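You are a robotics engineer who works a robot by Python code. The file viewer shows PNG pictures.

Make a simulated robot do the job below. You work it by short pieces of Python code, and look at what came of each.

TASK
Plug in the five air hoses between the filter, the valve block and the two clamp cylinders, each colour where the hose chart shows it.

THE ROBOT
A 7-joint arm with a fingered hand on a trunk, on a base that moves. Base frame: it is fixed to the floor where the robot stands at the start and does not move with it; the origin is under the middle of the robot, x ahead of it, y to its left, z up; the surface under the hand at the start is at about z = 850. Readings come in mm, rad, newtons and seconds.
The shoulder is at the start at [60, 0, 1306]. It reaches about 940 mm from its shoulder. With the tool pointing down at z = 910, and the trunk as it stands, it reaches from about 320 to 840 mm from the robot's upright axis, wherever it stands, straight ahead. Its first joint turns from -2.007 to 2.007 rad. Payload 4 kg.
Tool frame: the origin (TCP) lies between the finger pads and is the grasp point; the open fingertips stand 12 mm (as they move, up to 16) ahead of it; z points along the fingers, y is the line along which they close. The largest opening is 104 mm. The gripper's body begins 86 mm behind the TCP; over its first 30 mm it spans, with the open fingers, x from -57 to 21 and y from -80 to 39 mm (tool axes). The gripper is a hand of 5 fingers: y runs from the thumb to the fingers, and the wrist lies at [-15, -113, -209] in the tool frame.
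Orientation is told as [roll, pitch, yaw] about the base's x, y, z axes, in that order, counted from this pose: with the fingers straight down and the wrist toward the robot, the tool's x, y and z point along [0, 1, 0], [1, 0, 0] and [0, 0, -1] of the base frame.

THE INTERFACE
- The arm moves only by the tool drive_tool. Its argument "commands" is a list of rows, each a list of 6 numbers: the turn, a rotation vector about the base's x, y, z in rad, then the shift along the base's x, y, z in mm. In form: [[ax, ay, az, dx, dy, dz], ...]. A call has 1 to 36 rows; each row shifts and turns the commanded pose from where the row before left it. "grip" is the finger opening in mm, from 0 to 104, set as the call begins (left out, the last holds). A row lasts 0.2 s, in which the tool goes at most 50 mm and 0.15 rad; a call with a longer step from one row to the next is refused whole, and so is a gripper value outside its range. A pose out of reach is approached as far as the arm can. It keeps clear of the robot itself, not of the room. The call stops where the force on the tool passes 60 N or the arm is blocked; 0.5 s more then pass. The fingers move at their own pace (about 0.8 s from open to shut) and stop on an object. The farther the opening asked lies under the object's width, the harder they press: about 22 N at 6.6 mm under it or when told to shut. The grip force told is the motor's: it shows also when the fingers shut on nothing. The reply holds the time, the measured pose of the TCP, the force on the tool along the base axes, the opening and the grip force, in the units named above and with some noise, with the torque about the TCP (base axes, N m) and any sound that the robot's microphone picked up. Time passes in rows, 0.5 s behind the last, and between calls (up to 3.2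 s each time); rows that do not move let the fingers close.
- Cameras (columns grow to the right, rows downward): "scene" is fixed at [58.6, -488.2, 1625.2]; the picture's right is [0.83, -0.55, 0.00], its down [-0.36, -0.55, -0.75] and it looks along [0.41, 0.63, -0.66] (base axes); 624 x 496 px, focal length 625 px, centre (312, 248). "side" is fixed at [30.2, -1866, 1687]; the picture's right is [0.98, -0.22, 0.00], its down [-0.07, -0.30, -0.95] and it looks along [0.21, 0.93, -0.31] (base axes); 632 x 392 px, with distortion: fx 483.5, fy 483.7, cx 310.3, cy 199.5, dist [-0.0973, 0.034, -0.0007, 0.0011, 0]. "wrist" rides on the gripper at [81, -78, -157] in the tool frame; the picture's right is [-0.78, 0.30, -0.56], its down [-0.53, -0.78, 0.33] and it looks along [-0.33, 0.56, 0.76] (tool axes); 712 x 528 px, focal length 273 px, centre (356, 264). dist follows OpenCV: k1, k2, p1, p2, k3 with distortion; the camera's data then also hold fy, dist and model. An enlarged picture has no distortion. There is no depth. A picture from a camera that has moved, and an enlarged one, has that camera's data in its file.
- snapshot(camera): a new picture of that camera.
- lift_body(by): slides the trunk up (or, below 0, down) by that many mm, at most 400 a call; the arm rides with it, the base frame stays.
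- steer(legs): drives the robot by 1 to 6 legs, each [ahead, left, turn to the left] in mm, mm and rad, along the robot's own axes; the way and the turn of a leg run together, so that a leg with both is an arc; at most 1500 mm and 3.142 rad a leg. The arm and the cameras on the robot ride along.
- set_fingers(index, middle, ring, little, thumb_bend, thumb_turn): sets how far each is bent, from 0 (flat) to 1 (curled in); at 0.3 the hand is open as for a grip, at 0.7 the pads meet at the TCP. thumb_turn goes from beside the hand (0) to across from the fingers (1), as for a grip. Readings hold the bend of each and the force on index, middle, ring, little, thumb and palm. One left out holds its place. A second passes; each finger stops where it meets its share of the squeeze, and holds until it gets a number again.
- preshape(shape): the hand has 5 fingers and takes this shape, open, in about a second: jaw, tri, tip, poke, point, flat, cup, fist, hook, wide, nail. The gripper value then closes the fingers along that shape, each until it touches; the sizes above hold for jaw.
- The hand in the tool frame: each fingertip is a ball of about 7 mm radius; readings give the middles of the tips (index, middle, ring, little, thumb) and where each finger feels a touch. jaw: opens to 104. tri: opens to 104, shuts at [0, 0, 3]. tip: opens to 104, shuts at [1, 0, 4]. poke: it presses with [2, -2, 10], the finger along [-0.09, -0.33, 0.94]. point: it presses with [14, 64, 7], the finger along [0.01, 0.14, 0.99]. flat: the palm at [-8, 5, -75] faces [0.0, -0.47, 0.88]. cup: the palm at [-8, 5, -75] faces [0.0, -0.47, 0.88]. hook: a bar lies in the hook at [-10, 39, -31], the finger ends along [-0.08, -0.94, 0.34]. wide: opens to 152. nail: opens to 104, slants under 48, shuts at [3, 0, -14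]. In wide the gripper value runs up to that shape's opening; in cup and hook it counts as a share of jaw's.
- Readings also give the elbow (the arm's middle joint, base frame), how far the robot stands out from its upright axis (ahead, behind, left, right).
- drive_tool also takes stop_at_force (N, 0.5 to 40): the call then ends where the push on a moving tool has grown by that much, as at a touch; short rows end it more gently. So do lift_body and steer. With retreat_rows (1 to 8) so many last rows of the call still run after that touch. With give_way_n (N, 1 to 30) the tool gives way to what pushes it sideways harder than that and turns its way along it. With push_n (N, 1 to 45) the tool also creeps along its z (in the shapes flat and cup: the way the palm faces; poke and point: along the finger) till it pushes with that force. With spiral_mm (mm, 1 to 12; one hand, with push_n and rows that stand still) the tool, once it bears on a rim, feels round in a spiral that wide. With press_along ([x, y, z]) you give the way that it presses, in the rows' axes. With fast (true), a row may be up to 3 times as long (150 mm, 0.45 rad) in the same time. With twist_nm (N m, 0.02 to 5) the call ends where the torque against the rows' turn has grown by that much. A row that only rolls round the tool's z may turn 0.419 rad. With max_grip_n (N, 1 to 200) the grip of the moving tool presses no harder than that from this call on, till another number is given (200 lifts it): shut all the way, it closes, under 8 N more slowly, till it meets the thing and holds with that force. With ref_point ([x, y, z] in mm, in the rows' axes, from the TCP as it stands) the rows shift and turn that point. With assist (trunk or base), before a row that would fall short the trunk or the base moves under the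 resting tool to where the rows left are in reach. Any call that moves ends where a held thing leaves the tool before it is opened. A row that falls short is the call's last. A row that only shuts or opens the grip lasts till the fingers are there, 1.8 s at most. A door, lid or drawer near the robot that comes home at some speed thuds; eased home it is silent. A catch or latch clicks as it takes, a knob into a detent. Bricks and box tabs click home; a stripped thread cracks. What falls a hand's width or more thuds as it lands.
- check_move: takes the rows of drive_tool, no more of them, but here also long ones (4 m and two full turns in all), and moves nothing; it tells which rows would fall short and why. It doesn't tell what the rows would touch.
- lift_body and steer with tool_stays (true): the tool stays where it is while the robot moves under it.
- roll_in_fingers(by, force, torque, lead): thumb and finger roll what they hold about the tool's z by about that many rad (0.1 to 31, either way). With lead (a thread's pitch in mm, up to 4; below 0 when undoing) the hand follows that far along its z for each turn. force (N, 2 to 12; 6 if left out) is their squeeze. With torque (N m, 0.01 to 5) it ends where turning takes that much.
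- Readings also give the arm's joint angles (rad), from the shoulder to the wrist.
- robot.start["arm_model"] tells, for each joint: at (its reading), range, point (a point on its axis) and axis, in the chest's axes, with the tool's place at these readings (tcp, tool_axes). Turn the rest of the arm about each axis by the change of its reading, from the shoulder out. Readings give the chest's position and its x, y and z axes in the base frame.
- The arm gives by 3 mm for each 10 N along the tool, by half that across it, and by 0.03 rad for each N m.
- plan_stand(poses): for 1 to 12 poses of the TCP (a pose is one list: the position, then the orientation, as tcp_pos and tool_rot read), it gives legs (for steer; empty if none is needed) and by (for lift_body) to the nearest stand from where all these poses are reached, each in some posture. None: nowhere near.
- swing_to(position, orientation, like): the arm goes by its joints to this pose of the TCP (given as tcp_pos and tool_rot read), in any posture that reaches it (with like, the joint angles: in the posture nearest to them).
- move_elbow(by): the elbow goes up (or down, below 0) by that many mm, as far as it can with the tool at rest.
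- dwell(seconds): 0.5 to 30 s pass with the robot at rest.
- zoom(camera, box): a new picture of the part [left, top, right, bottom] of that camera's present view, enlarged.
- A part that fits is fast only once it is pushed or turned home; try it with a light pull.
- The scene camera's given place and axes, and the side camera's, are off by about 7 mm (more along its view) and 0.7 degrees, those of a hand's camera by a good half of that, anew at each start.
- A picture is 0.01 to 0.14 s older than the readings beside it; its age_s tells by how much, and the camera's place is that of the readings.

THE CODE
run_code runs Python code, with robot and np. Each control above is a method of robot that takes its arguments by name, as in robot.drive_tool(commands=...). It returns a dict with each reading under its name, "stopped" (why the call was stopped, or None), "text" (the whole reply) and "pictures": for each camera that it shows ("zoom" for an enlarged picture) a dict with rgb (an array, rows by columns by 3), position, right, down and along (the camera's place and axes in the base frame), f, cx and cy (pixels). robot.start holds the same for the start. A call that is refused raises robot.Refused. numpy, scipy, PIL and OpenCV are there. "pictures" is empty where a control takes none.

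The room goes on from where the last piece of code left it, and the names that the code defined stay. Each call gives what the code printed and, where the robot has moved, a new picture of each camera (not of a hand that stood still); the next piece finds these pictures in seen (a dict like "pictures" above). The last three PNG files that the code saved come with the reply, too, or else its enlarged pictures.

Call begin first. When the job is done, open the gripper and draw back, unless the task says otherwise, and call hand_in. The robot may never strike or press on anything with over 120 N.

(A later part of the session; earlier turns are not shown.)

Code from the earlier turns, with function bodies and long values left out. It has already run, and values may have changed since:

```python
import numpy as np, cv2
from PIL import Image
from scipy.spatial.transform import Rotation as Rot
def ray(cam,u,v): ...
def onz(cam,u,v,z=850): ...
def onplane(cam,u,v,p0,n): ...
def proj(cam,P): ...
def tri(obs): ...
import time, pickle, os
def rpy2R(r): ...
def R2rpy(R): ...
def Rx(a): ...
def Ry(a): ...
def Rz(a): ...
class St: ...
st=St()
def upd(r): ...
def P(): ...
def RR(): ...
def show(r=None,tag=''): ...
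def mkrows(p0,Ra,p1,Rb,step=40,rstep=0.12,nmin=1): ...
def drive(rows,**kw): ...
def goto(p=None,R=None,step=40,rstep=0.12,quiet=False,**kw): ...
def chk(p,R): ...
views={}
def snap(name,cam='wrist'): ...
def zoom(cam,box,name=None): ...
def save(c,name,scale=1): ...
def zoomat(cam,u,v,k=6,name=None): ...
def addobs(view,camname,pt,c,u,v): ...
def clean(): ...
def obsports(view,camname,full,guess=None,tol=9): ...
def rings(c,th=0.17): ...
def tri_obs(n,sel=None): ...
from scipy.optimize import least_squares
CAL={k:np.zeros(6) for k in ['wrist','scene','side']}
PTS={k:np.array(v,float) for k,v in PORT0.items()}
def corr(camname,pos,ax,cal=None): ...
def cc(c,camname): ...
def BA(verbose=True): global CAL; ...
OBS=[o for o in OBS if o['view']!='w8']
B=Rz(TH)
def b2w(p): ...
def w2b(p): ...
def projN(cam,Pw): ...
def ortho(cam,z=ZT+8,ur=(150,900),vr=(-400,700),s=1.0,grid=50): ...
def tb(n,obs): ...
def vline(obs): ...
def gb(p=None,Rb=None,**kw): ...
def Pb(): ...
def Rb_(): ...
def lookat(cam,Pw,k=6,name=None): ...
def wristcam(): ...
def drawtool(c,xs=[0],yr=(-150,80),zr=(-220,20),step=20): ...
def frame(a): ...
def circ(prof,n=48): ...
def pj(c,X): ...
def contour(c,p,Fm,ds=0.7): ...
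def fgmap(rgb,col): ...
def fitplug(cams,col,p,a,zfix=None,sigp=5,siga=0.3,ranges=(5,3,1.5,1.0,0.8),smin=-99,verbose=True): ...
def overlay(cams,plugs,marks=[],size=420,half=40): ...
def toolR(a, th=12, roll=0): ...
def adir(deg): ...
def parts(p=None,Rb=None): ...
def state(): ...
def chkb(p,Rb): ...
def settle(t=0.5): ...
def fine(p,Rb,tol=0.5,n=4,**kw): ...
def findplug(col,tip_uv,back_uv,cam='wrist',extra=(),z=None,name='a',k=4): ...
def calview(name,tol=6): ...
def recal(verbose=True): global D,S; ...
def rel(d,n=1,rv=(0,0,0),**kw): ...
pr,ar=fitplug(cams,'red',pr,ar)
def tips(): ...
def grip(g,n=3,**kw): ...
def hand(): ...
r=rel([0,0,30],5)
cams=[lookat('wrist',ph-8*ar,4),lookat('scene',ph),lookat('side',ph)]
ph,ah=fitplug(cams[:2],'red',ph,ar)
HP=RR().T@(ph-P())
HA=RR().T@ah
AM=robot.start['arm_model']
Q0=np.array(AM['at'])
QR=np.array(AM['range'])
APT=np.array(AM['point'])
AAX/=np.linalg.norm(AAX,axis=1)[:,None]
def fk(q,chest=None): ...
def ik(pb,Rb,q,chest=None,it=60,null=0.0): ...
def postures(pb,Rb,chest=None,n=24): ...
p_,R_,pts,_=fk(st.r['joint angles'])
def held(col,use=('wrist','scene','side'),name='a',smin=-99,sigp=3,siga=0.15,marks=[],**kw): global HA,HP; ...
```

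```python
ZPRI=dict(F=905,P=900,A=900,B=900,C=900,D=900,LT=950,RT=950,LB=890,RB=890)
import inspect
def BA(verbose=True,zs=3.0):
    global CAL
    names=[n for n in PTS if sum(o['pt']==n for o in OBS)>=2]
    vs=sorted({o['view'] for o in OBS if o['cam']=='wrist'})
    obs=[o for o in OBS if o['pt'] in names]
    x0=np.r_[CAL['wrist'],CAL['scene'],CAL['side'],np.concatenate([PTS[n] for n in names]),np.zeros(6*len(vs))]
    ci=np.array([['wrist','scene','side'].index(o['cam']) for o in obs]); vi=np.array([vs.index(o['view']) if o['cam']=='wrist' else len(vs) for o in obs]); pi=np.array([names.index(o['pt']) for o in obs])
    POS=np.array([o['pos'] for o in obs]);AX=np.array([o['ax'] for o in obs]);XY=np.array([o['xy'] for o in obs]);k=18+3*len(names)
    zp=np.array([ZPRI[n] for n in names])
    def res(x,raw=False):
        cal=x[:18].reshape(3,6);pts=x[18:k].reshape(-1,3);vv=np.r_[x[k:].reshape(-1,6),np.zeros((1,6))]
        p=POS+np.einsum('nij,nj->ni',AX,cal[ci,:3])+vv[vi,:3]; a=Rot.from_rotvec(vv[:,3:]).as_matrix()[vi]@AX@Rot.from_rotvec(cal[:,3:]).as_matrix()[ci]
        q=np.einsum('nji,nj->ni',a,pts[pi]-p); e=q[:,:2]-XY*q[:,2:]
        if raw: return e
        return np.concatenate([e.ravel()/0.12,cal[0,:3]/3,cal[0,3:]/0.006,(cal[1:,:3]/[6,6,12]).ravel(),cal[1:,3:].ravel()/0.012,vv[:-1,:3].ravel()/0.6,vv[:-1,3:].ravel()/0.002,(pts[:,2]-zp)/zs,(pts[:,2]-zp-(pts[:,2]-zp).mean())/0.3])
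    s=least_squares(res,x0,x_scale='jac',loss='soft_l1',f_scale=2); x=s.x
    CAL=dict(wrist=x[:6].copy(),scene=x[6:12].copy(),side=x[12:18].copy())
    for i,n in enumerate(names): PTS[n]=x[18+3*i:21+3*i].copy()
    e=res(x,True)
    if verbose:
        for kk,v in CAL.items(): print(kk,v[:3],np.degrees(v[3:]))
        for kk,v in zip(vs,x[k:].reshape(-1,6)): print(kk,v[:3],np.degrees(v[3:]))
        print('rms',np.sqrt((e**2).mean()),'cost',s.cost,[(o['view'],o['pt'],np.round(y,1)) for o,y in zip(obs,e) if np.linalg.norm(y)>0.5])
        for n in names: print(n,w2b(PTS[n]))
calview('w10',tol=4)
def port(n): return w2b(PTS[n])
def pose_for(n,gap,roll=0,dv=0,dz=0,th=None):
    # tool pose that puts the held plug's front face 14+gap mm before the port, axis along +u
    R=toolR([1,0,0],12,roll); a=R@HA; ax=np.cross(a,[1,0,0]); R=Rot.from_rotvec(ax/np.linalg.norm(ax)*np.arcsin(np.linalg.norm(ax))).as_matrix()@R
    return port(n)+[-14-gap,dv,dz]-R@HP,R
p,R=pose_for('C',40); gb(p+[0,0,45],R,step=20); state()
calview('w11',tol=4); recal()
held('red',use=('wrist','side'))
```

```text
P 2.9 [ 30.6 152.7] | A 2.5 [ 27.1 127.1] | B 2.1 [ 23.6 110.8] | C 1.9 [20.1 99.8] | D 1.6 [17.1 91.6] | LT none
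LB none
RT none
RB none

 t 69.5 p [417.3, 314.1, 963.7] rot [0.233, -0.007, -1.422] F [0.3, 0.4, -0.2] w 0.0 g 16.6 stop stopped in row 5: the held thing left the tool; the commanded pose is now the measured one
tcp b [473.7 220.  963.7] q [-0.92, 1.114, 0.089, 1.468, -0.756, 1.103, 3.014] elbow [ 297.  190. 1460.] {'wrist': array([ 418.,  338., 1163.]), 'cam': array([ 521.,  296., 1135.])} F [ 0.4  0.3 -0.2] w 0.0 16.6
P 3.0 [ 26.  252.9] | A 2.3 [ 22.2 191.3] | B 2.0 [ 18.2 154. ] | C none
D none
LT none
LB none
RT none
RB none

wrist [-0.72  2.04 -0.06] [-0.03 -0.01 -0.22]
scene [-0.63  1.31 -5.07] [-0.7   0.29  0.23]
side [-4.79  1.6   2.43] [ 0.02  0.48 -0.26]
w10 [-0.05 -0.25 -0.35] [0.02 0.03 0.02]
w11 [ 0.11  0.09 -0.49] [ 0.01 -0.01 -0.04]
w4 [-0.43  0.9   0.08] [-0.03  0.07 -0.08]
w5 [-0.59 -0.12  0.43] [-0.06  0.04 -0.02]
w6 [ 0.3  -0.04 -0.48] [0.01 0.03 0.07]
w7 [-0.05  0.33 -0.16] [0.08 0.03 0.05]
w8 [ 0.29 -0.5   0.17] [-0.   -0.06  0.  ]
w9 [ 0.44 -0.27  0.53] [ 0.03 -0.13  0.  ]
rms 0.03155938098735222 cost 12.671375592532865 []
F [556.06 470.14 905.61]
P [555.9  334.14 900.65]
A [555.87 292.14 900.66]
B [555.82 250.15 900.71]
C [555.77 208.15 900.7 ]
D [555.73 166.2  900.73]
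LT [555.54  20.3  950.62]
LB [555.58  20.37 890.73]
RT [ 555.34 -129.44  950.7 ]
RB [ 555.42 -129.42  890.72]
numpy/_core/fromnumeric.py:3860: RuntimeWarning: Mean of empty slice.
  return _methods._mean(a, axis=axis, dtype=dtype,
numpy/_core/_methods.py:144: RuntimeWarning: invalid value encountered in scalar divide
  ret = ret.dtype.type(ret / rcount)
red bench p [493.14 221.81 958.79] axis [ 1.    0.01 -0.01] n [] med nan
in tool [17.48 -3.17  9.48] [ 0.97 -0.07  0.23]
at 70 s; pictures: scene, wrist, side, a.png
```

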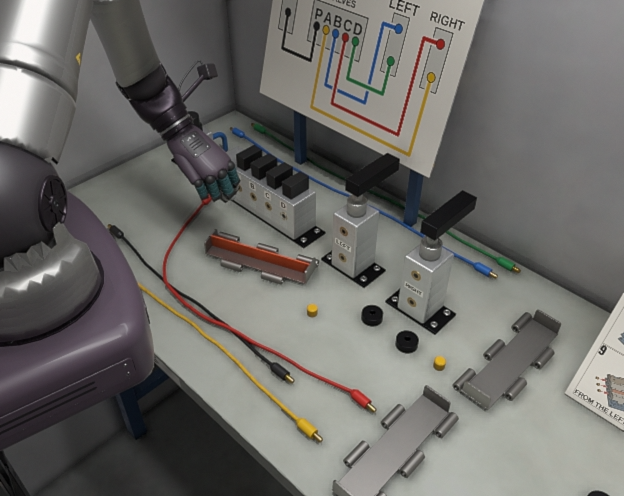

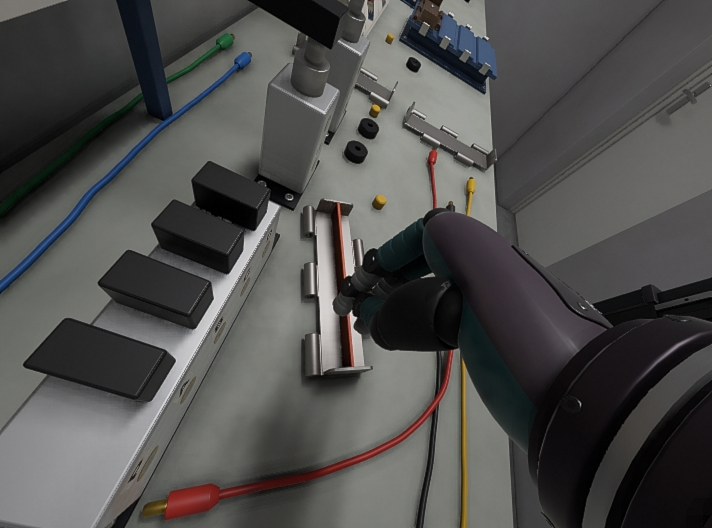

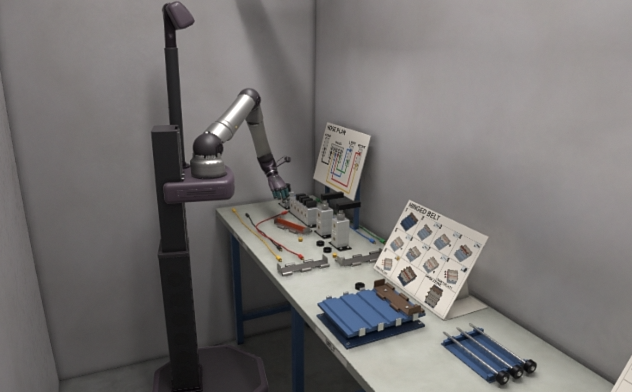

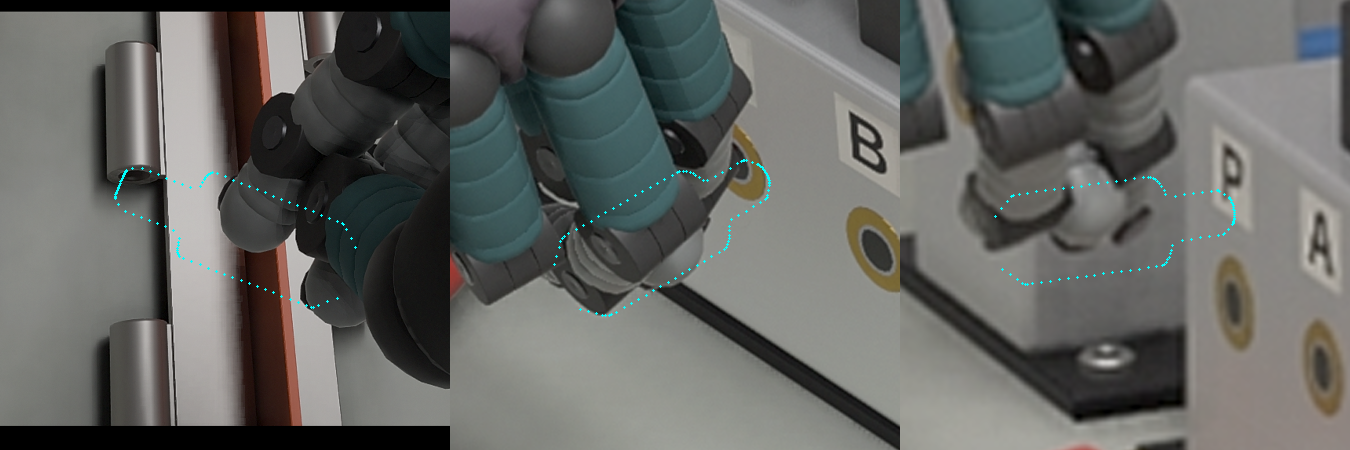

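```python
ZT=850.4
grip(34,2)
pr,ar,c1=findplug('red',(142,511),(221,493),k=4)
save(overlay(c1,[(pr,ar)]),'a')
gb([430,150,1150],toolR(adir(0),8),step=30); state()
for name,p,R in [('left plug',[297,494,862],toolR([0,1,0],8)),('right plug',[289,-150,862],toolR([0,-1,0],8)),('F',[537,470,905],toolR([1,0,0],8,25)),('RB',[537,-130,893],toolR([1,0,0],8)),('here',[430,150,1150],toolR([1,0,0],8))]:
    print(name); postures(p,R)
```

```text
red bench p [536.87 359.01 858.4 ] axis [0.93 0.36 0.  ] n [190] med 0.1
 t 74.1 p [388.3, 235.3, 1147.1] rot [0.143, -0.003, -1.36] F [-0.3, 0.1, 0.6] w 33.5 g 0.0 stop None
tcp b [ 428.9  149.  1147.1] q [-0.976, 0.543, -0.08, 1.834, -0.574, 1.182, 2.644] elbow [ 188.  114. 1604.] {'wrist': array([ 384.,  263., 1351.]), 'cam': array([ 487.,  227., 1314.])} F [-0.3  0.2  0.6] w 33.5 0.0
left plug
  q [-1.15  1.43  0.52  1.41  1.27 -0.96 -0.5 ] elbow [ 265.  269. 1355.] margin 0.81
  q [-1.02  1.51  0.71  1.41 -2.01  1.11  2.57] elbow [ 300.  244. 1325.] margin 0.43
  q [-1.71  1.35 -0.27  1.41  2.02 -0.4  -0.57] elbow [  82.  331. 1380.] margin 0.24
  q [-1.85  1.4  -0.47  1.41 -0.72  0.29  2.32] elbow [  36.  334. 1363.] margin 0.11
right plug
  q [-0.78  1.68 -0.9   1.82  1.14  1.1   2.2 ] elbow [ 352.  177. 1266.] margin 0.81
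  q [ 0.67  1.45  0.65  1.82 -1.23  1.19 -2.44] elbow [ 281. -278. 1347.] margin 0.56
  q [-0.83  1.75 -0.96  1.82 -1.92 -1.18 -0.98] elbow [ 339.  190. 1242.] margin 0.83
  q [ 0.67  1.46  0.65  1.82  1.9  -1.2   0.7 ] elbow [ 280. -279. 1346.] margin 0.81
F
  q [-1.25  1.67 -0.88  0.48  0.73  1.23  2.38] elbow [ 234.  291. 1272.] margin 0.45
  q [-1.11  1.58 -0.21  0.48 -0.01  1.17  2.54] elbow [ 276.  265. 1301.] margin 0.45
  q [-1.31  1.79 -1.41  0.48 -1.85 -1.34 -0.83] elbow [ 215.  294. 1230.] margin 0.45
  q [-0.84  1.72  1.12  0.48  1.71 -1.38 -0.36] elbow [ 339.  194. 1254.] margin 0.45
RB
  q [-0.02  1.22  0.22  1.63  1.6  -0.82 -0.25] elbow [ 382.  -72. 1425.] margin 1.03
  q [-1.01  1.76 -1.14  1.63 -1.84 -0.61 -2.1 ] elbow [ 298.  237. 1239.] margin 0.9
  q [-0.77  1.43 -0.74  1.63  0.31  0.3   1.69] elbow [ 352.  175. 1355.] margin 1.03
  q [ 0.35  1.4   0.71  1.63 -1.89  1.23  2.82] elbow [ 351. -195. 1364.] margin 0.18
  q [-0.89  1.55 -0.92  1.63  0.86  0.4   1.27] elbow [ 332.  209. 1311.] margin 1.03
here
  q [-1.34  0.61 -0.55  1.82 -0.32  1.1   2.42] elbow [ 145.  172. 1592.] margin 0.58
  q [-1.82  1.55 -1.7   1.82 -2.23 -1.43 -1.74] elbow [  47.  340. 1312.] margin 0.14
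  q [-0.34  0.67  0.74  1.82  2.21 -1.45 -0.23] elbow [ 275.   19. 1579.] margin 0.56
at 74 s; pictures: scene, wrist, side, a.png
```

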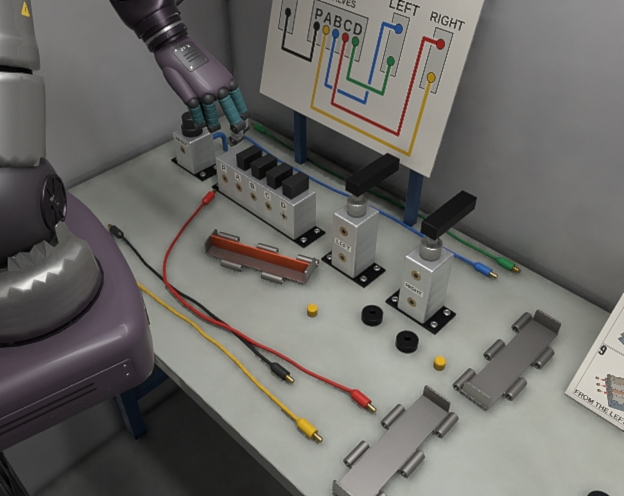

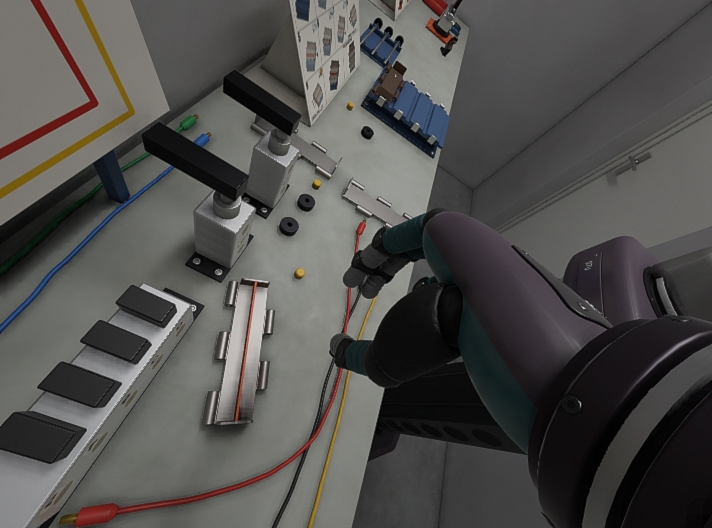

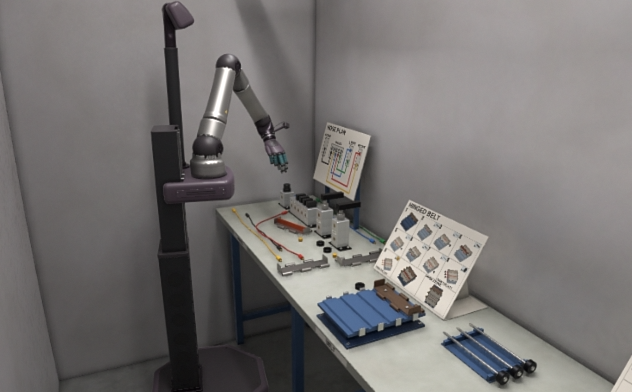

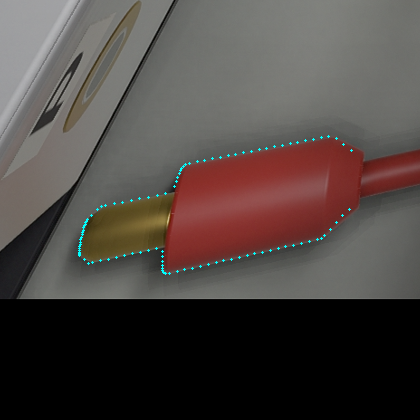

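```python
Rg=toolR(adir(20),8)
gb([420,60,1220],Rg,step=30); state()
ps=postures([420,60,1220],Rg)
like=min(ps,key=lambda q:np.abs(q-np.array([-0.2,0.6,0.6,1.9,2.0,-1.3,-0.2])).sum()); print(like)
try:
    r=upd(robot.swing_to(position=list(map(float,b2w([420,60,1220]))),orientation=list(map(float,R2rpy(B@Rg))),like=list(map(float,like)))); show(); state()
except robot.Refused as e: print(e)
```

```text
t 75.5 p [398.3, 148.1, 1223.4] rot [0.136, 0.009, -1.009] F [-0.1, 0.0, 0.1] w 33.5 g 0.0 stop None
tcp b [ 420.5   61.6 1223.4] q [-0.855, 0.157, -0.129, 2.1, -0.761, 1.026, 2.236] elbow [ 101.   21. 1652.] {'wrist': array([ 342.,  151., 1429.]), 'cam': array([ 449.,  154., 1391.])} F [-0.1  0.   0.1] w 33.5 0.0
  q [-0.49  0.17  0.27  2.11 -0.83  1.06  2.31] elbow [ 116.    5. 1651.] margin 0.49
  q [-1.77  1.53 -1.95  2.11 -2.08 -1.28 -2.47] elbow [  64.  338. 1319.] margin 0.19
  q [ 0.18  0.3   1.03  2.11  2.14 -1.21 -0.71] elbow [ 153.  -50. 1641.] margin 0.55
  q [-1.84  1.32 -1.84  2.11  0.87  1.09  0.81] elbow [  39.  327. 1393.] margin 0.12
  q [-1.39  0.22 -0.72  2.11 -0.65  0.94  2.16] elbow [  87.   58. 1648.] margin 0.53
  q [-0.7   0.17  0.04  2.11  2.34 -1.03 -0.86] elbow [ 110.   16. 1651.] margin 0.48
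  q [ 1.47 -0.3   2.09  2.11 -0.52  0.88  2.04] elbow [  70.   93. 1640.] margin 0.01
[ 0.18  0.3   1.03  2.11  2.14 -1.21 -0.71]
 t 81.0 p [398.7, 145.6, 1220.3] rot [0.138, -0.003, -1.012] F [-0.8, -0.5, 0.0] w 33.5 g 0.1 stop None
tcp b [ 420.3   59.1 1220.3] q [0.166, 0.276, 1.007, 2.112, 2.159, -1.201, -0.716] elbow [ 147.  -48. 1644.] {'wrist': array([ 341.,  151., 1425.]), 'cam': array([ 449.,  153., 1387.])} F [-0.9 -0.3  0. ] w 33.5 0.1
at 81 s; pictures: scene, wrist, side
```

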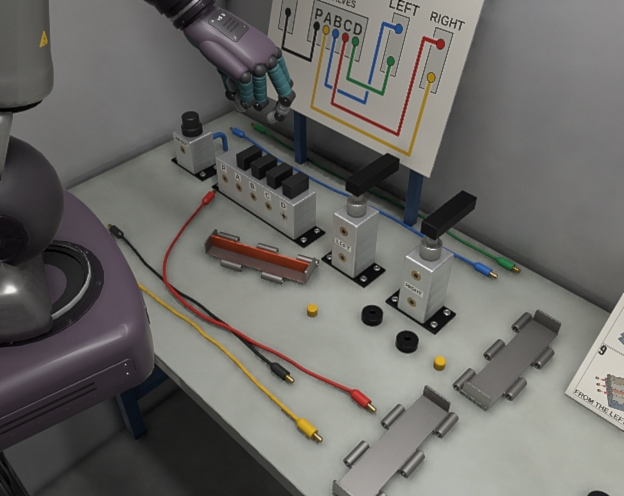

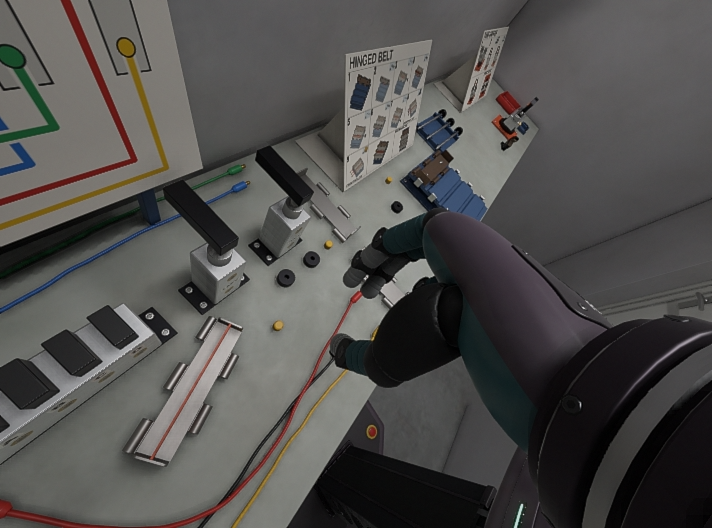

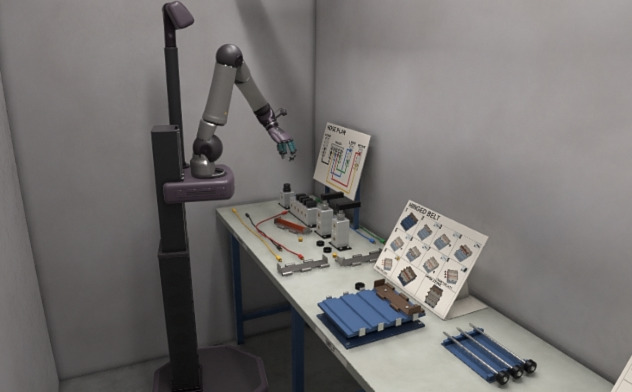

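```python
THG=8
def hover(col,pw,aw,yaw=None,h=32,back=17.5,th=None,roll=-2,open_=34,name='a',extra=()):
    pb=w2b(pw); ab=w2b(aw); ab[2]=0; ab/=np.linalg.norm(ab)
    Rg=toolR(ab if yaw is None else adir(yaw),THG if th is None else th,roll); g=pb-back*ab; g[2]=pb[2]+h
    t=chkb(g,Rg)
    if not t.startswith('every'): print(t); return None
    gb(g,Rg,step=20,grip=open_,quiet=True,stop_at_force=8); 
    if st.r['stopped']: print(st.r['stopped']); state(); return None
    fine(g,Rg,tol=1.2,n=2); settle()
    cams=[lookat('wrist',pw-8*aw,4)]+[lookat(e,pw) for e in extra]
    pw,aw=fitplug(cams,col,pw,aw,zfix=pw[2])
    save(overlay(cams+([] if extra else [lookat('scene',pw)]),[(pw,aw)],tips(),size=550,half=55),name); state()
    return pw,aw
Rg=toolR(adir(10),8,-2)
gb([490,340,1050],Rg); state()
gb([505,350,930],Rg,step=25); state()
pr,ar=hover('red',pr,ar,yaw=10)
```

```text
t 84.0 p [407.3, 435.5, 1049.9] rot [0.14, -0.031, -1.183] F [-0.8, 0.4, -0.1] w 33.5 g 0.0 stop None
tcp b [ 489.3  340.8 1049.9] q [-0.747, 1.225, 0.73, 1.133, 1.957, -1.639, -0.311] elbow [ 344.  156. 1426.] {'wrist': array([ 425.,  450., 1251.]), 'cam': array([ 532.,  433., 1214.])} F [-0.7  0.6 -0.1] w 33.5 0.0
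 t 85.6 p [416.7, 449.5, 928.2] rot [0.138, -0.033, -1.183] F [-0.4, -0.4, -0.2] w 33.5 g 0.0 stop None
tcp b [501.4 352.5 928.2] q [-0.824, 1.501, 0.668, 0.897, 1.881, -1.539, -0.321] elbow [ 347.  187. 1331.] {'wrist': array([ 437.,  463., 1129.]), 'cam': array([ 544.,  445., 1092.])} F [-0.5 -0.3 -0.2] w 33.5 0.0
red bench p [537.17 359.56 858.4 ] axis [ 0.93  0.36 -0.  ] n [160] med 0.1
tcp b [520.8 353.6 889.4] q [-0.855, 1.62, 0.656, 0.721, 1.861, -1.52, -0.396] elbow [ 337.  199. 1289.] {'wrist': array([ 458.,  464., 1091.]), 'cam': array([ 565.,  446., 1053.])} F [-0.6  0.2 -0.1] w 33.5 0.1
at 90 s; pictures: scene, wrist, side, a.png
```

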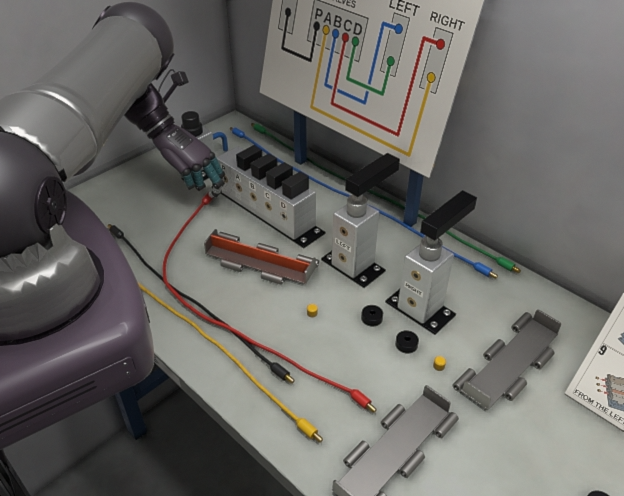

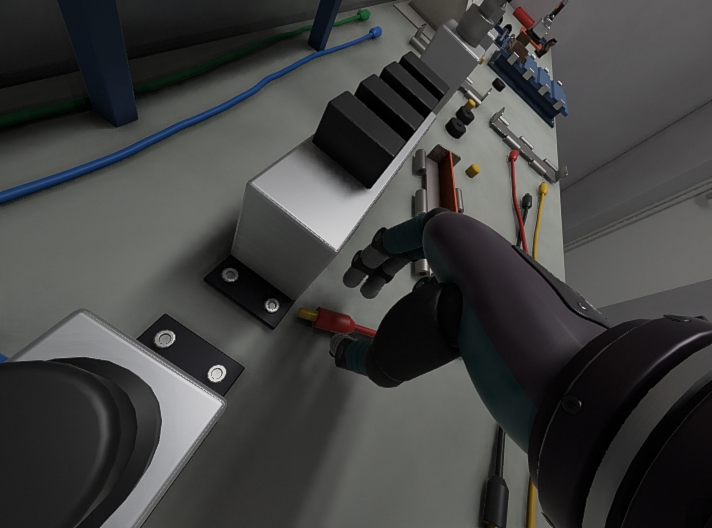

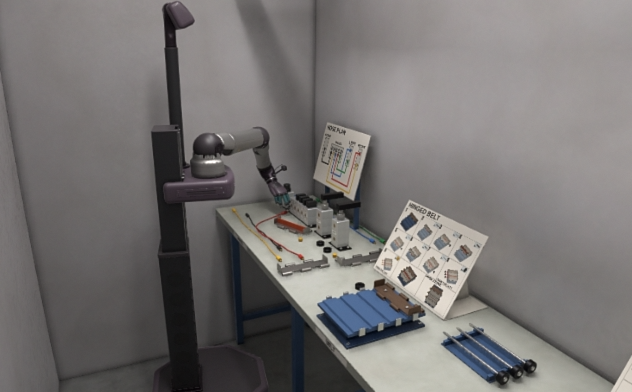

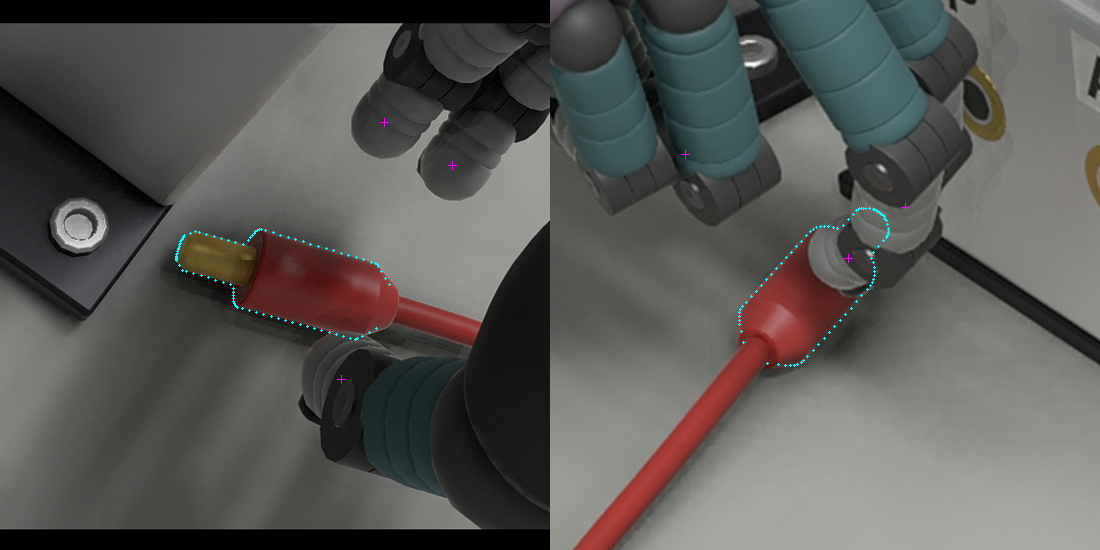

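```python
def tipsz(): return np.round([t[2] for t in tips()],1)
def down_close(pw,aw,back=17.5,gn=12,press=1.0):
    pb=w2b(pw); ab=w2b(aw); g=pb-back*ab
    grip(28,2)
    r=rel([g[0]-Pb()[0],g[1]-Pb()[1],pb[2]+12-Pb()[2]],4,stop_at_force=4)
    if r['stopped']: print('early',r['stopped']); state(); return False
    e=g-Pb(); 
    if np.hypot(e[0],e[1])>0.8: rel([e[0],e[1],0])
    r=rel([0,0,-12],12,stop_at_force=3.5); print('touch',bool(r['stopped']),Pb(),'want',g,'tips z',tipsz(),r['finger forces'],r['force'])
    if press: rel([0,0,-press]); print('press',Pb(),tipsz(),st.r['finger forces'],st.r['force'])
    grip(0,5,max_grip_n=gn); hand(); print(Pb(),tipsz(),st.r['force'])
    return True
down_close(pr,ar)
r=rel([-8,0,25],5); hand(); print(r['stopped'])
HP=np.array([17.5,0,6.]);HA=np.array([.99,0,.14])
settle(); held('red',use=('wrist','side'),marks=tips()); hand()
```

```text
touch True [522.89 356.31 863.8 ] want [520.84 353.26 858.4 ] tips z [861.7 859.5 860.1] [0.0, 0.4, 0.0, 0.1, 0.4, 0.1] [0.3, 0.6, 1.6]
press [521.92 356.11 862.2 ] [860.1 857.9 858.8] [0.0, 0.9, 0.0, 0.0, 2.0, 0.1] [-0.5, -0.5, 2.7]
w 13.4 g 12.0 ff [5.5, 6.6, 0.0, 0.0, 10.8, 0.1] tips [[8.2, 11.0, 4.3], [-8.8, 11.9, 3.0], [-0.1, -14.2, 1.5]] touch [[7.9, 6.3, 5.4], [-10.0, 8.2, 4.8], None, None, [0.8, -9.2, 3.0]] []
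[522.22 356.05 861.8 ] [859.  858.1 859.8] [0.6, 0.5, 1.5]
w 12.4 g 12.1 ff [4.9, 5.3, 0.0, 0.1, 10.4, 0.0] tips [[8.2, 11.0, 4.3], [-8.8, 11.9, 3.0], [0.1, -13.2, 3.4]] touch [[6.3, 6.0, 4.2], [-9.1, 7.8, 3.2], None, None, [0.0, -8.9, 3.2]] []
None
red bench p [527.25 360.56 882.17] axis [ 0.97  0.24 -0.04] n [125, 61] med 0.07
in tool [15.06 -1.39  5.85] [ 0.98 -0.07  0.17]
w 12.4 g 12.4 ff [4.9, 5.3, 0.1, 0.0, 10.4, 0.1] tips [[8.2, 11.0, 4.3], [-8.8, 11.9, 3.0], [0.1, -13.2, 3.4]] touch [[6.4, 5.9, 4.6], [-9.1, 7.1, 2.6], None, None, [-0.2, -9.9, 2.4]] []
at 100 s; pictures: scene, wrist, side, a.png
```

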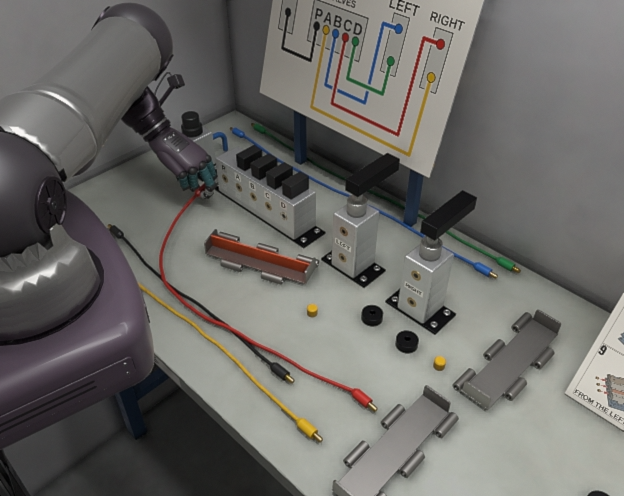

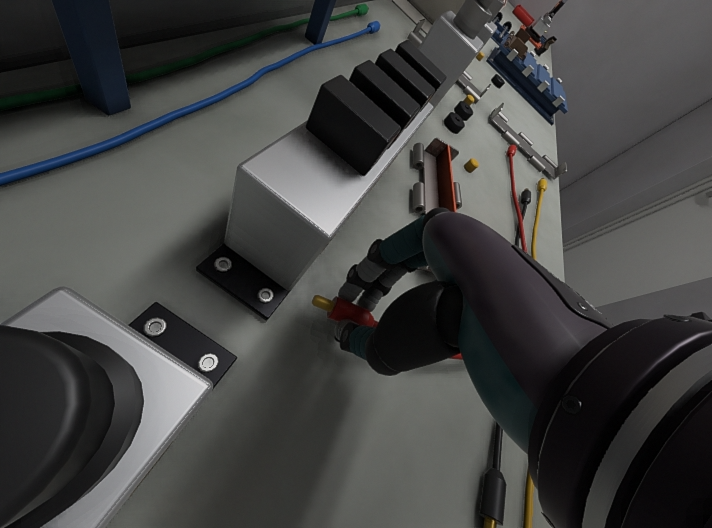

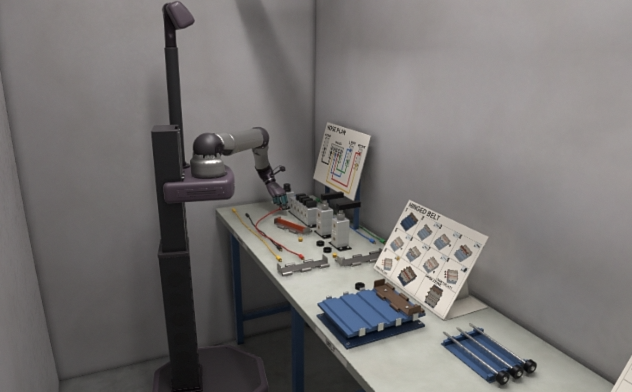

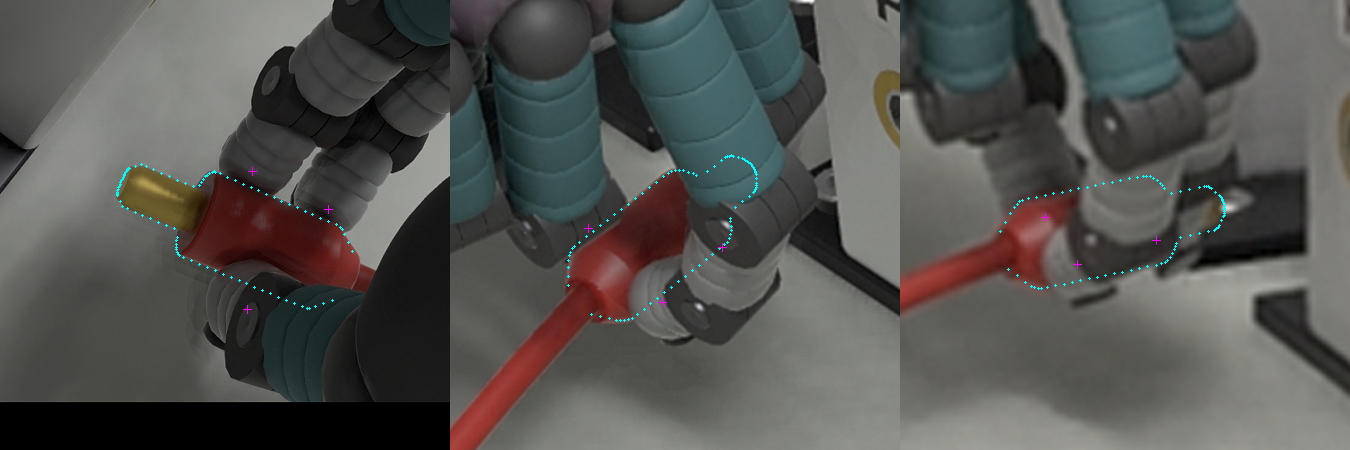

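```python
def ok(r):
    if r['stopped']: print('STOP:',r['stopped']); state(); raise RuntimeError('stopped')
    return r
def pose_for(n,gap,roll=0,dv=0,dz=0):
    R=toolR([1,0,0],THG,roll); a=R@HA; ax=np.cross(a,[1,0,0]); R=Rot.from_rotvec(ax/np.linalg.norm(ax)*np.arcsin(np.linalg.norm(ax))).as_matrix()@R
    return port(n)+[-14-gap,dv,dz]-R@HP,R
def tiperr(n):
    p=Pb()+Rb_()@HP; a=Rb_()@HA; return (p+14*a-port(n)).round(2),np.degrees(a[1:]).round(1)
p,R=pose_for('C',14)
ok(gb([500,345,925],None,step=12,quiet=True))
ok(gb(p+[-5,0,18],R,step=15,quiet=True)); hand()
ok(gb(p,R,step=6,quiet=True)); fine(p,R,tol=0.8,n=2); settle(); state()
held('red',use=('wrist','side'),marks=[PTS['C']]); hand(); print(tiperr('C'))
```

```text
w 12.5 g 11.5 ff [5.0, 5.3, 0.1, 0.1, 10.5, 0.1] tips [[7.9, 9.4, 3.6], [-8.8, 12.4, 3.5], [-1.5, -14.1, 2.8]] touch [[8.1, 5.3, 5.0], [-9.4, 8.1, 2.9], None, None, [1.0, -9.0, 2.8]] []
tcp b [512.8 208.5 903.7] q [-0.517, 1.417, 0.632, 1.271, 1.854, -1.384, -0.054] elbow [ 389.   89. 1358.] {'wrist': array([ 469.,  324., 1107.]), 'cam': array([ 570.,  283., 1072.])} F [-0.3 -0.6 -0.3] w 12.5 12.7
red bench p [526.94 210.59 900.01] axis [1.   0.04 0.04] n [117, 66] med 0.07
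in tool [13.17 -2.99  6.03] [ 0.99 -0.1   0.13]
w 12.5 g 12.7 ff [5.2, 4.9, 0.1, 0.0, 10.7, 0.0] tips [[7.9, 9.4, 3.6], [-8.9, 11.5, 2.3], [0.4, -14.4, 2.9]] touch [[8.2, 5.9, 4.5], [-9.2, 8.1, 2.7], None, None, [-0.2, -8.7, 3.2]] []
(array([-14.85,   2.99,  -0.17]), array([2.2, 2.2]))
at 106 s; pictures: scene, wrist, side, a.png
```

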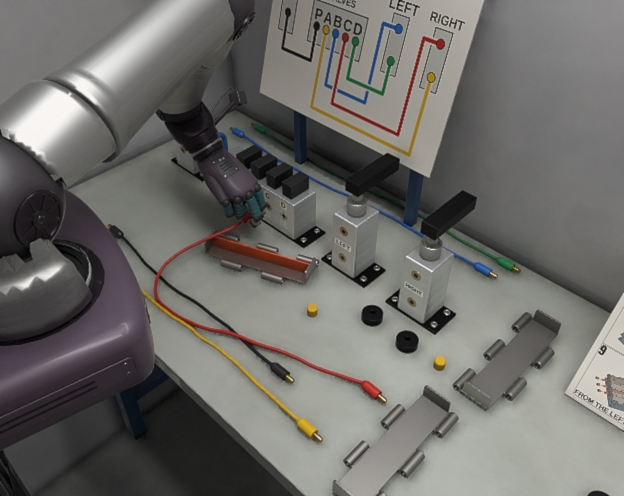

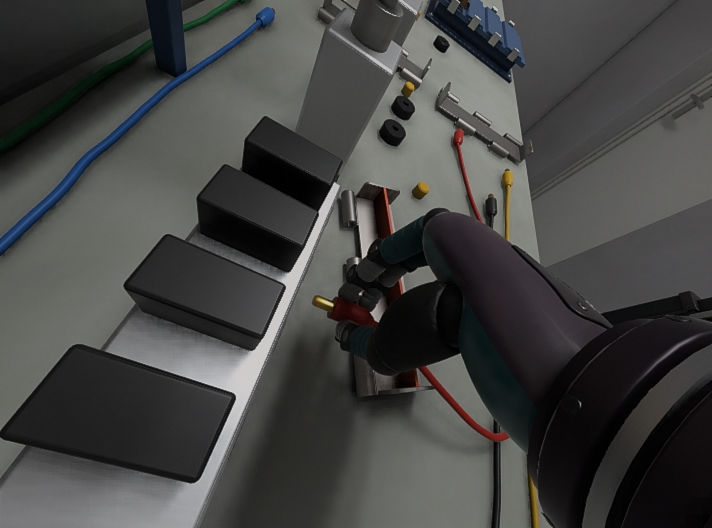

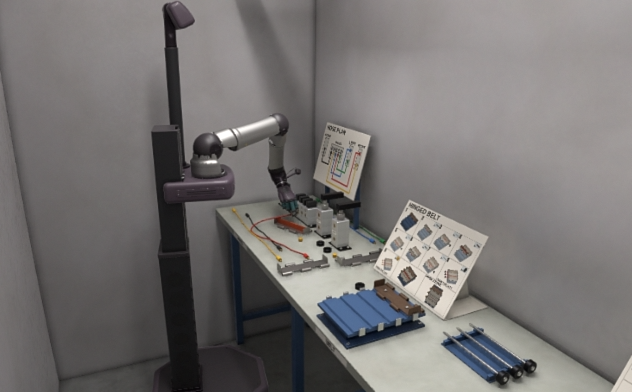

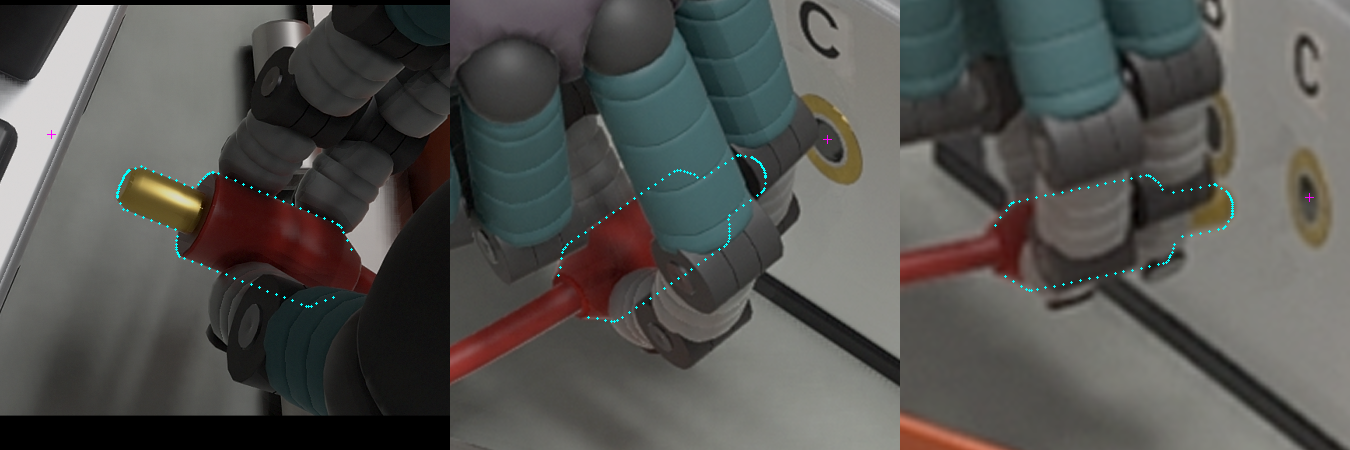

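```python
print(sorted(os.listdir('.'))[-14:])
for i in range(3):
    c=zoom('wrist',[280,250,400,339]); w=views['w0']
    print(RR().T@(c['position']-P()), np.degrees(Rot.from_matrix(RR().T@np.array([c['right'],c['down'],c['along']]).T@(w['R'].T@np.array([w['right'],w['down'],w['along']]).T).T).as_rotvec()))
    held('red',use=('wrist','side'),name=None); print(tiperr('C'))
fs=sorted([f for f in os.listdir('.') if 'wrist' in f]); print(fs[-3:])
ims=[np.array(Image.open(f).convert('RGB'))[260:360,290:400] for f in fs[-2:]]
save(np.concatenate(ims,1),'a',6)
```

```text
['blank.png', 'c.png', 'now.json', 'o_plug.png', 'o_scene.png', 'o_w3.png', 'pics', 'printed.txt', 'w2.png', 'w3.png', 'w5.png', 'w6.png', 'w7.png', 'w8.png']
[  79.93  -77.79 -158.05] [0.09 0.07 0.1 ]
red bench p [526.87 210.55 899.9 ] axis [1.   0.04 0.04] n [117, 67] med 0.07
in tool [13.09 -2.95  6.13] [ 0.99 -0.1   0.13]
(array([-14.91,   2.93,  -0.28]), array([2.1, 2.1]))
[  79.93  -77.79 -158.05] [0.09 0.07 0.1 ]
red bench p [526.96 210.62 900.08] axis [1.   0.04 0.04] n [117, 67] med 0.07
in tool [13.2  -3.02  5.97] [ 0.99 -0.1   0.14]
(array([-14.82,   2.98,  -0.14]), array([2.1, 2. ]))
[  79.93  -77.79 -158.05] [0.09 0.07 0.1 ]
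red bench p [526.88 210.54 899.89] axis [1.   0.04 0.04] n [117, 67] med 0.06
in tool [13.09 -2.94  6.14] [ 0.99 -0.1   0.13]
(array([-14.91,   2.93,  -0.29]), array([2.2, 2.1]))
[]
Traceback (most recent call last):
  File "code31", line 9, in <module>
    save(np.concatenate(ims,1),'a',6)
         ~~~~~~~~~~~~~~^^^^^^^
ValueError: need at least one array to concatenate
at 106 s; pictures: 321_zoom.png, 322_zoom.png, 323_zoom.png
```

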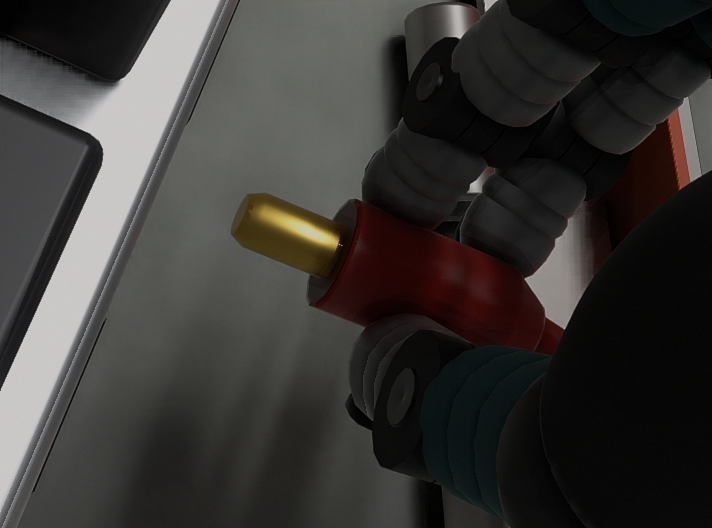

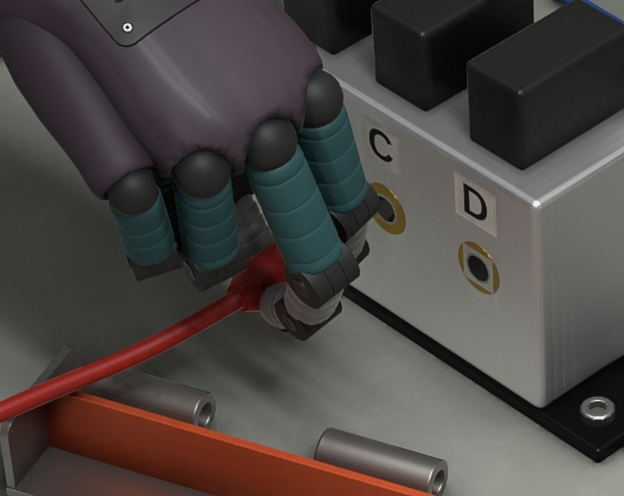

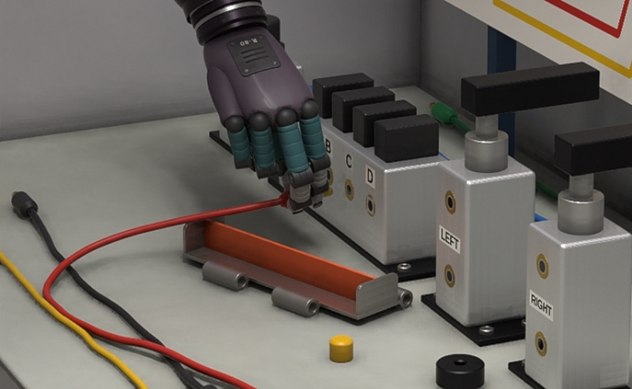

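```python
def align(n,gap,roll=0,tol=0.6,it=5):
    p,R=pose_for(n,gap,roll)
    ok(gb(p,R,step=4,quiet=True,stop_at_force=5))
    for i in range(it):
        e,ang=tiperr(n)
        if np.hypot(e[1],e[2])<tol: break
        ok(rel([0,-e[1]*0.8,-e[2]*0.8]))
    print('aligned',tiperr(n),i)
align('C',3); settle(); held('red',use=('wrist','side'),marks=[PTS['C']]); hand(); print(tiperr('C')); state()
```

```text
aligned (array([-4.07, -0.21,  0.33]), array([0.1, 0.1])) 2
red bench p [538.1  208.23 901.04] axis [ 1.   -0.01  0.01] n [84, 58] med 0.13
in tool [13.51 -3.69  6.15] [ 0.99 -0.09  0.13]
w 12.5 g 11.8 ff [5.5, 4.9, 0.0, 0.0, 10.4, 0.0] tips [[7.9, 9.4, 3.6], [-8.9, 11.5, 2.3], [0.4, -14.4, 2.9]] touch [[7.9, 5.8, 5.2], [-8.9, 6.5, 2.6], None, None, [0.1, -9.4, 3.3]] []
(array([-3.67, -0.02,  0.46]), array([-0.4,  0.5]))
tcp b [523.6 205.9 905.3] q [-0.504, 1.438, 0.644, 1.192, 1.89, -1.421, -0.12] elbow [ 390.   87. 1351.] {'wrist': array([ 491.,  323., 1110.]), 'cam': array([ 590.,  278., 1072.])} F [0.1 0.2 0.3] w 12.5 11.8
at 109 s; pictures: scene, wrist, side, a.png
```

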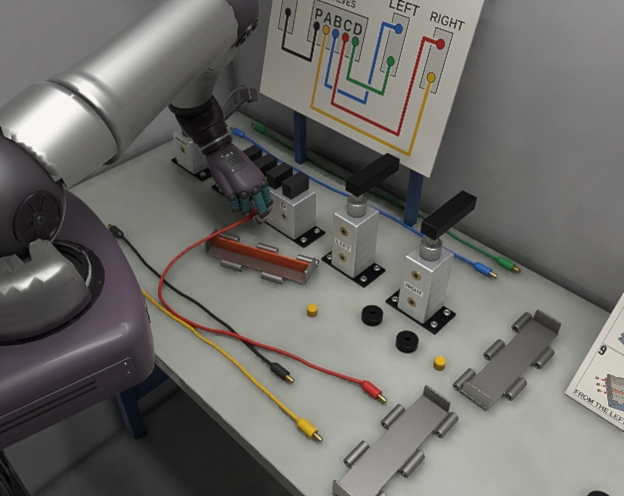

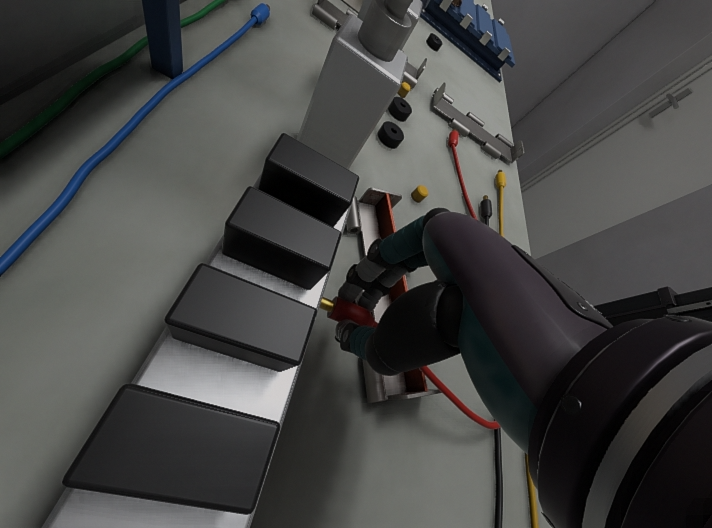

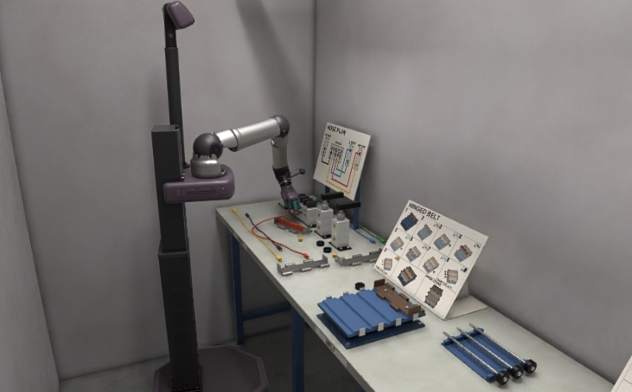

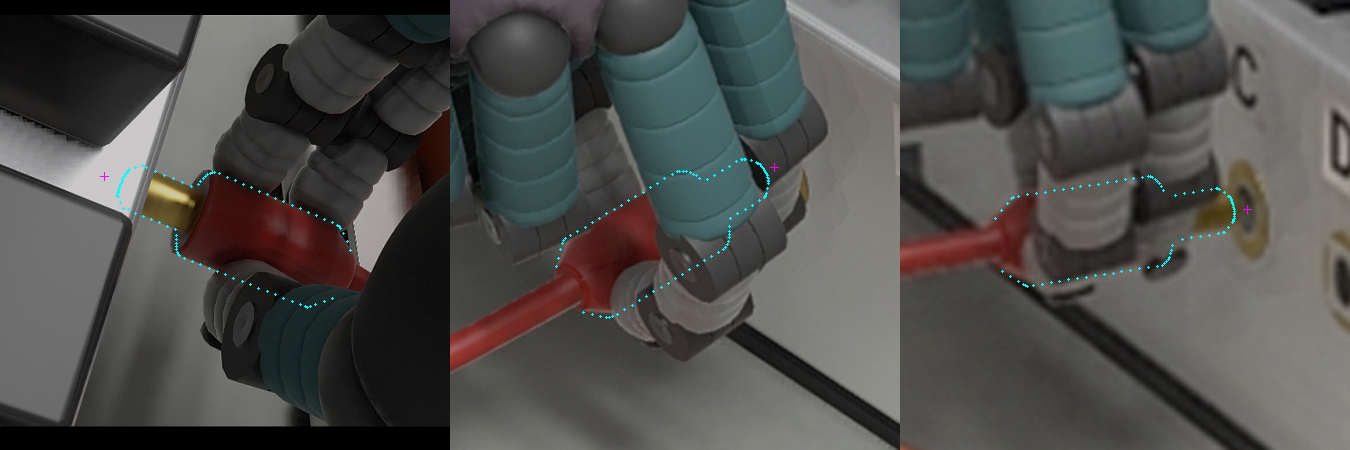

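```python
def snd(r): 
    return {k:v for k,v in r.items() if k in('sound','sounds','heard')} or [l for l in r['text'].split('\n') if any(w in l for w in('sound','click','thud','heard'))]
def step_in(n,d=2.0,maxn=10,fmax=7):
    for i in range(maxn):
        r=drive([list(map(float,np.r_[0,0,0,b2w([d/2,0,0])]))]*2+[[0.]*6]*2)
        F=w2b(r.get('mean force',r['force'])); print(tiperr(n)[0],'F',F.round(1),'w',r['width'],'ff',r['finger forces'],snd(r),r['stopped'] or '')
        if r['stopped'] or -F[0]>fmax or snd(r): break
step_in('C',2,8,6); hand()
p=P()+RR()@HP; a=RR()@HA
save(overlay([lookat('wrist',p,5),lookat('scene',p),lookat('side',p)],[(p,a)],[PTS['C']],size=450),'a')
```

```text
[-1.69  0.17  1.66] F [ 0.   0.5 -0.4] w 12.5 ff [5.6, 4.7, 0.1, 0.0, 10.3, 0.0] [] 
[-0.02  0.33  0.96] F [-0.3  0.2  0.5] w 12.5 ff [5.4, 4.7, 0.0, 0.1, 10.4, 0.0] [] 
[2.52 0.71 0.86] F [-1.3  0.3 -0.2] w 13.3 ff [5.0, 4.7, 0.0, 0.1, 10.1, 0.1] [] 
[3.62 0.16 2.11] F [-2.6  0.1 -0.2] w 13.5 ff [4.6, 4.9, 0.1, 0.0, 10.3, 0.0] [] 
[4.41 0.45 1.57] F [-5.5  0.4  0.4] w 11.5 ff [4.6, 5.3, 0.1, 0.0, 10.5, 0.0] [] 
[8.57 0.82 0.58] F [-3.9  0.5  1.1] w 11.6 ff [5.4, 4.6, 0.0, 0.1, 10.4, 0.1] [] 
[8.58 0.43 1.15] F [-5.   1.1  0.5] w 11.3 ff [5.0, 4.7, 0.1, 0.0, 10.6, 0.0] [] 
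[ 9.12  0.11 -0.1 ] F [-8.6  0.6  0.3] w 10.5 ff [5.2, 4.9, 0.0, 0.0, 10.9, 0.1] [] 
w 10.5 g 11.9 ff [5.2, 4.9, 0.0, 0.0, 10.9, 0.1] tips [[8.9, 10.1, 2.9], [-9.3, 11.6, 3.6], [-0.8, -14.6, 3.3]] touch [[8.4, 5.0, 4.7], [-9.9, 6.6, 2.5], None, None, [0.1, -10.0, 4.8]] []
at 117 s; pictures: scene, wrist, side, a.png
```

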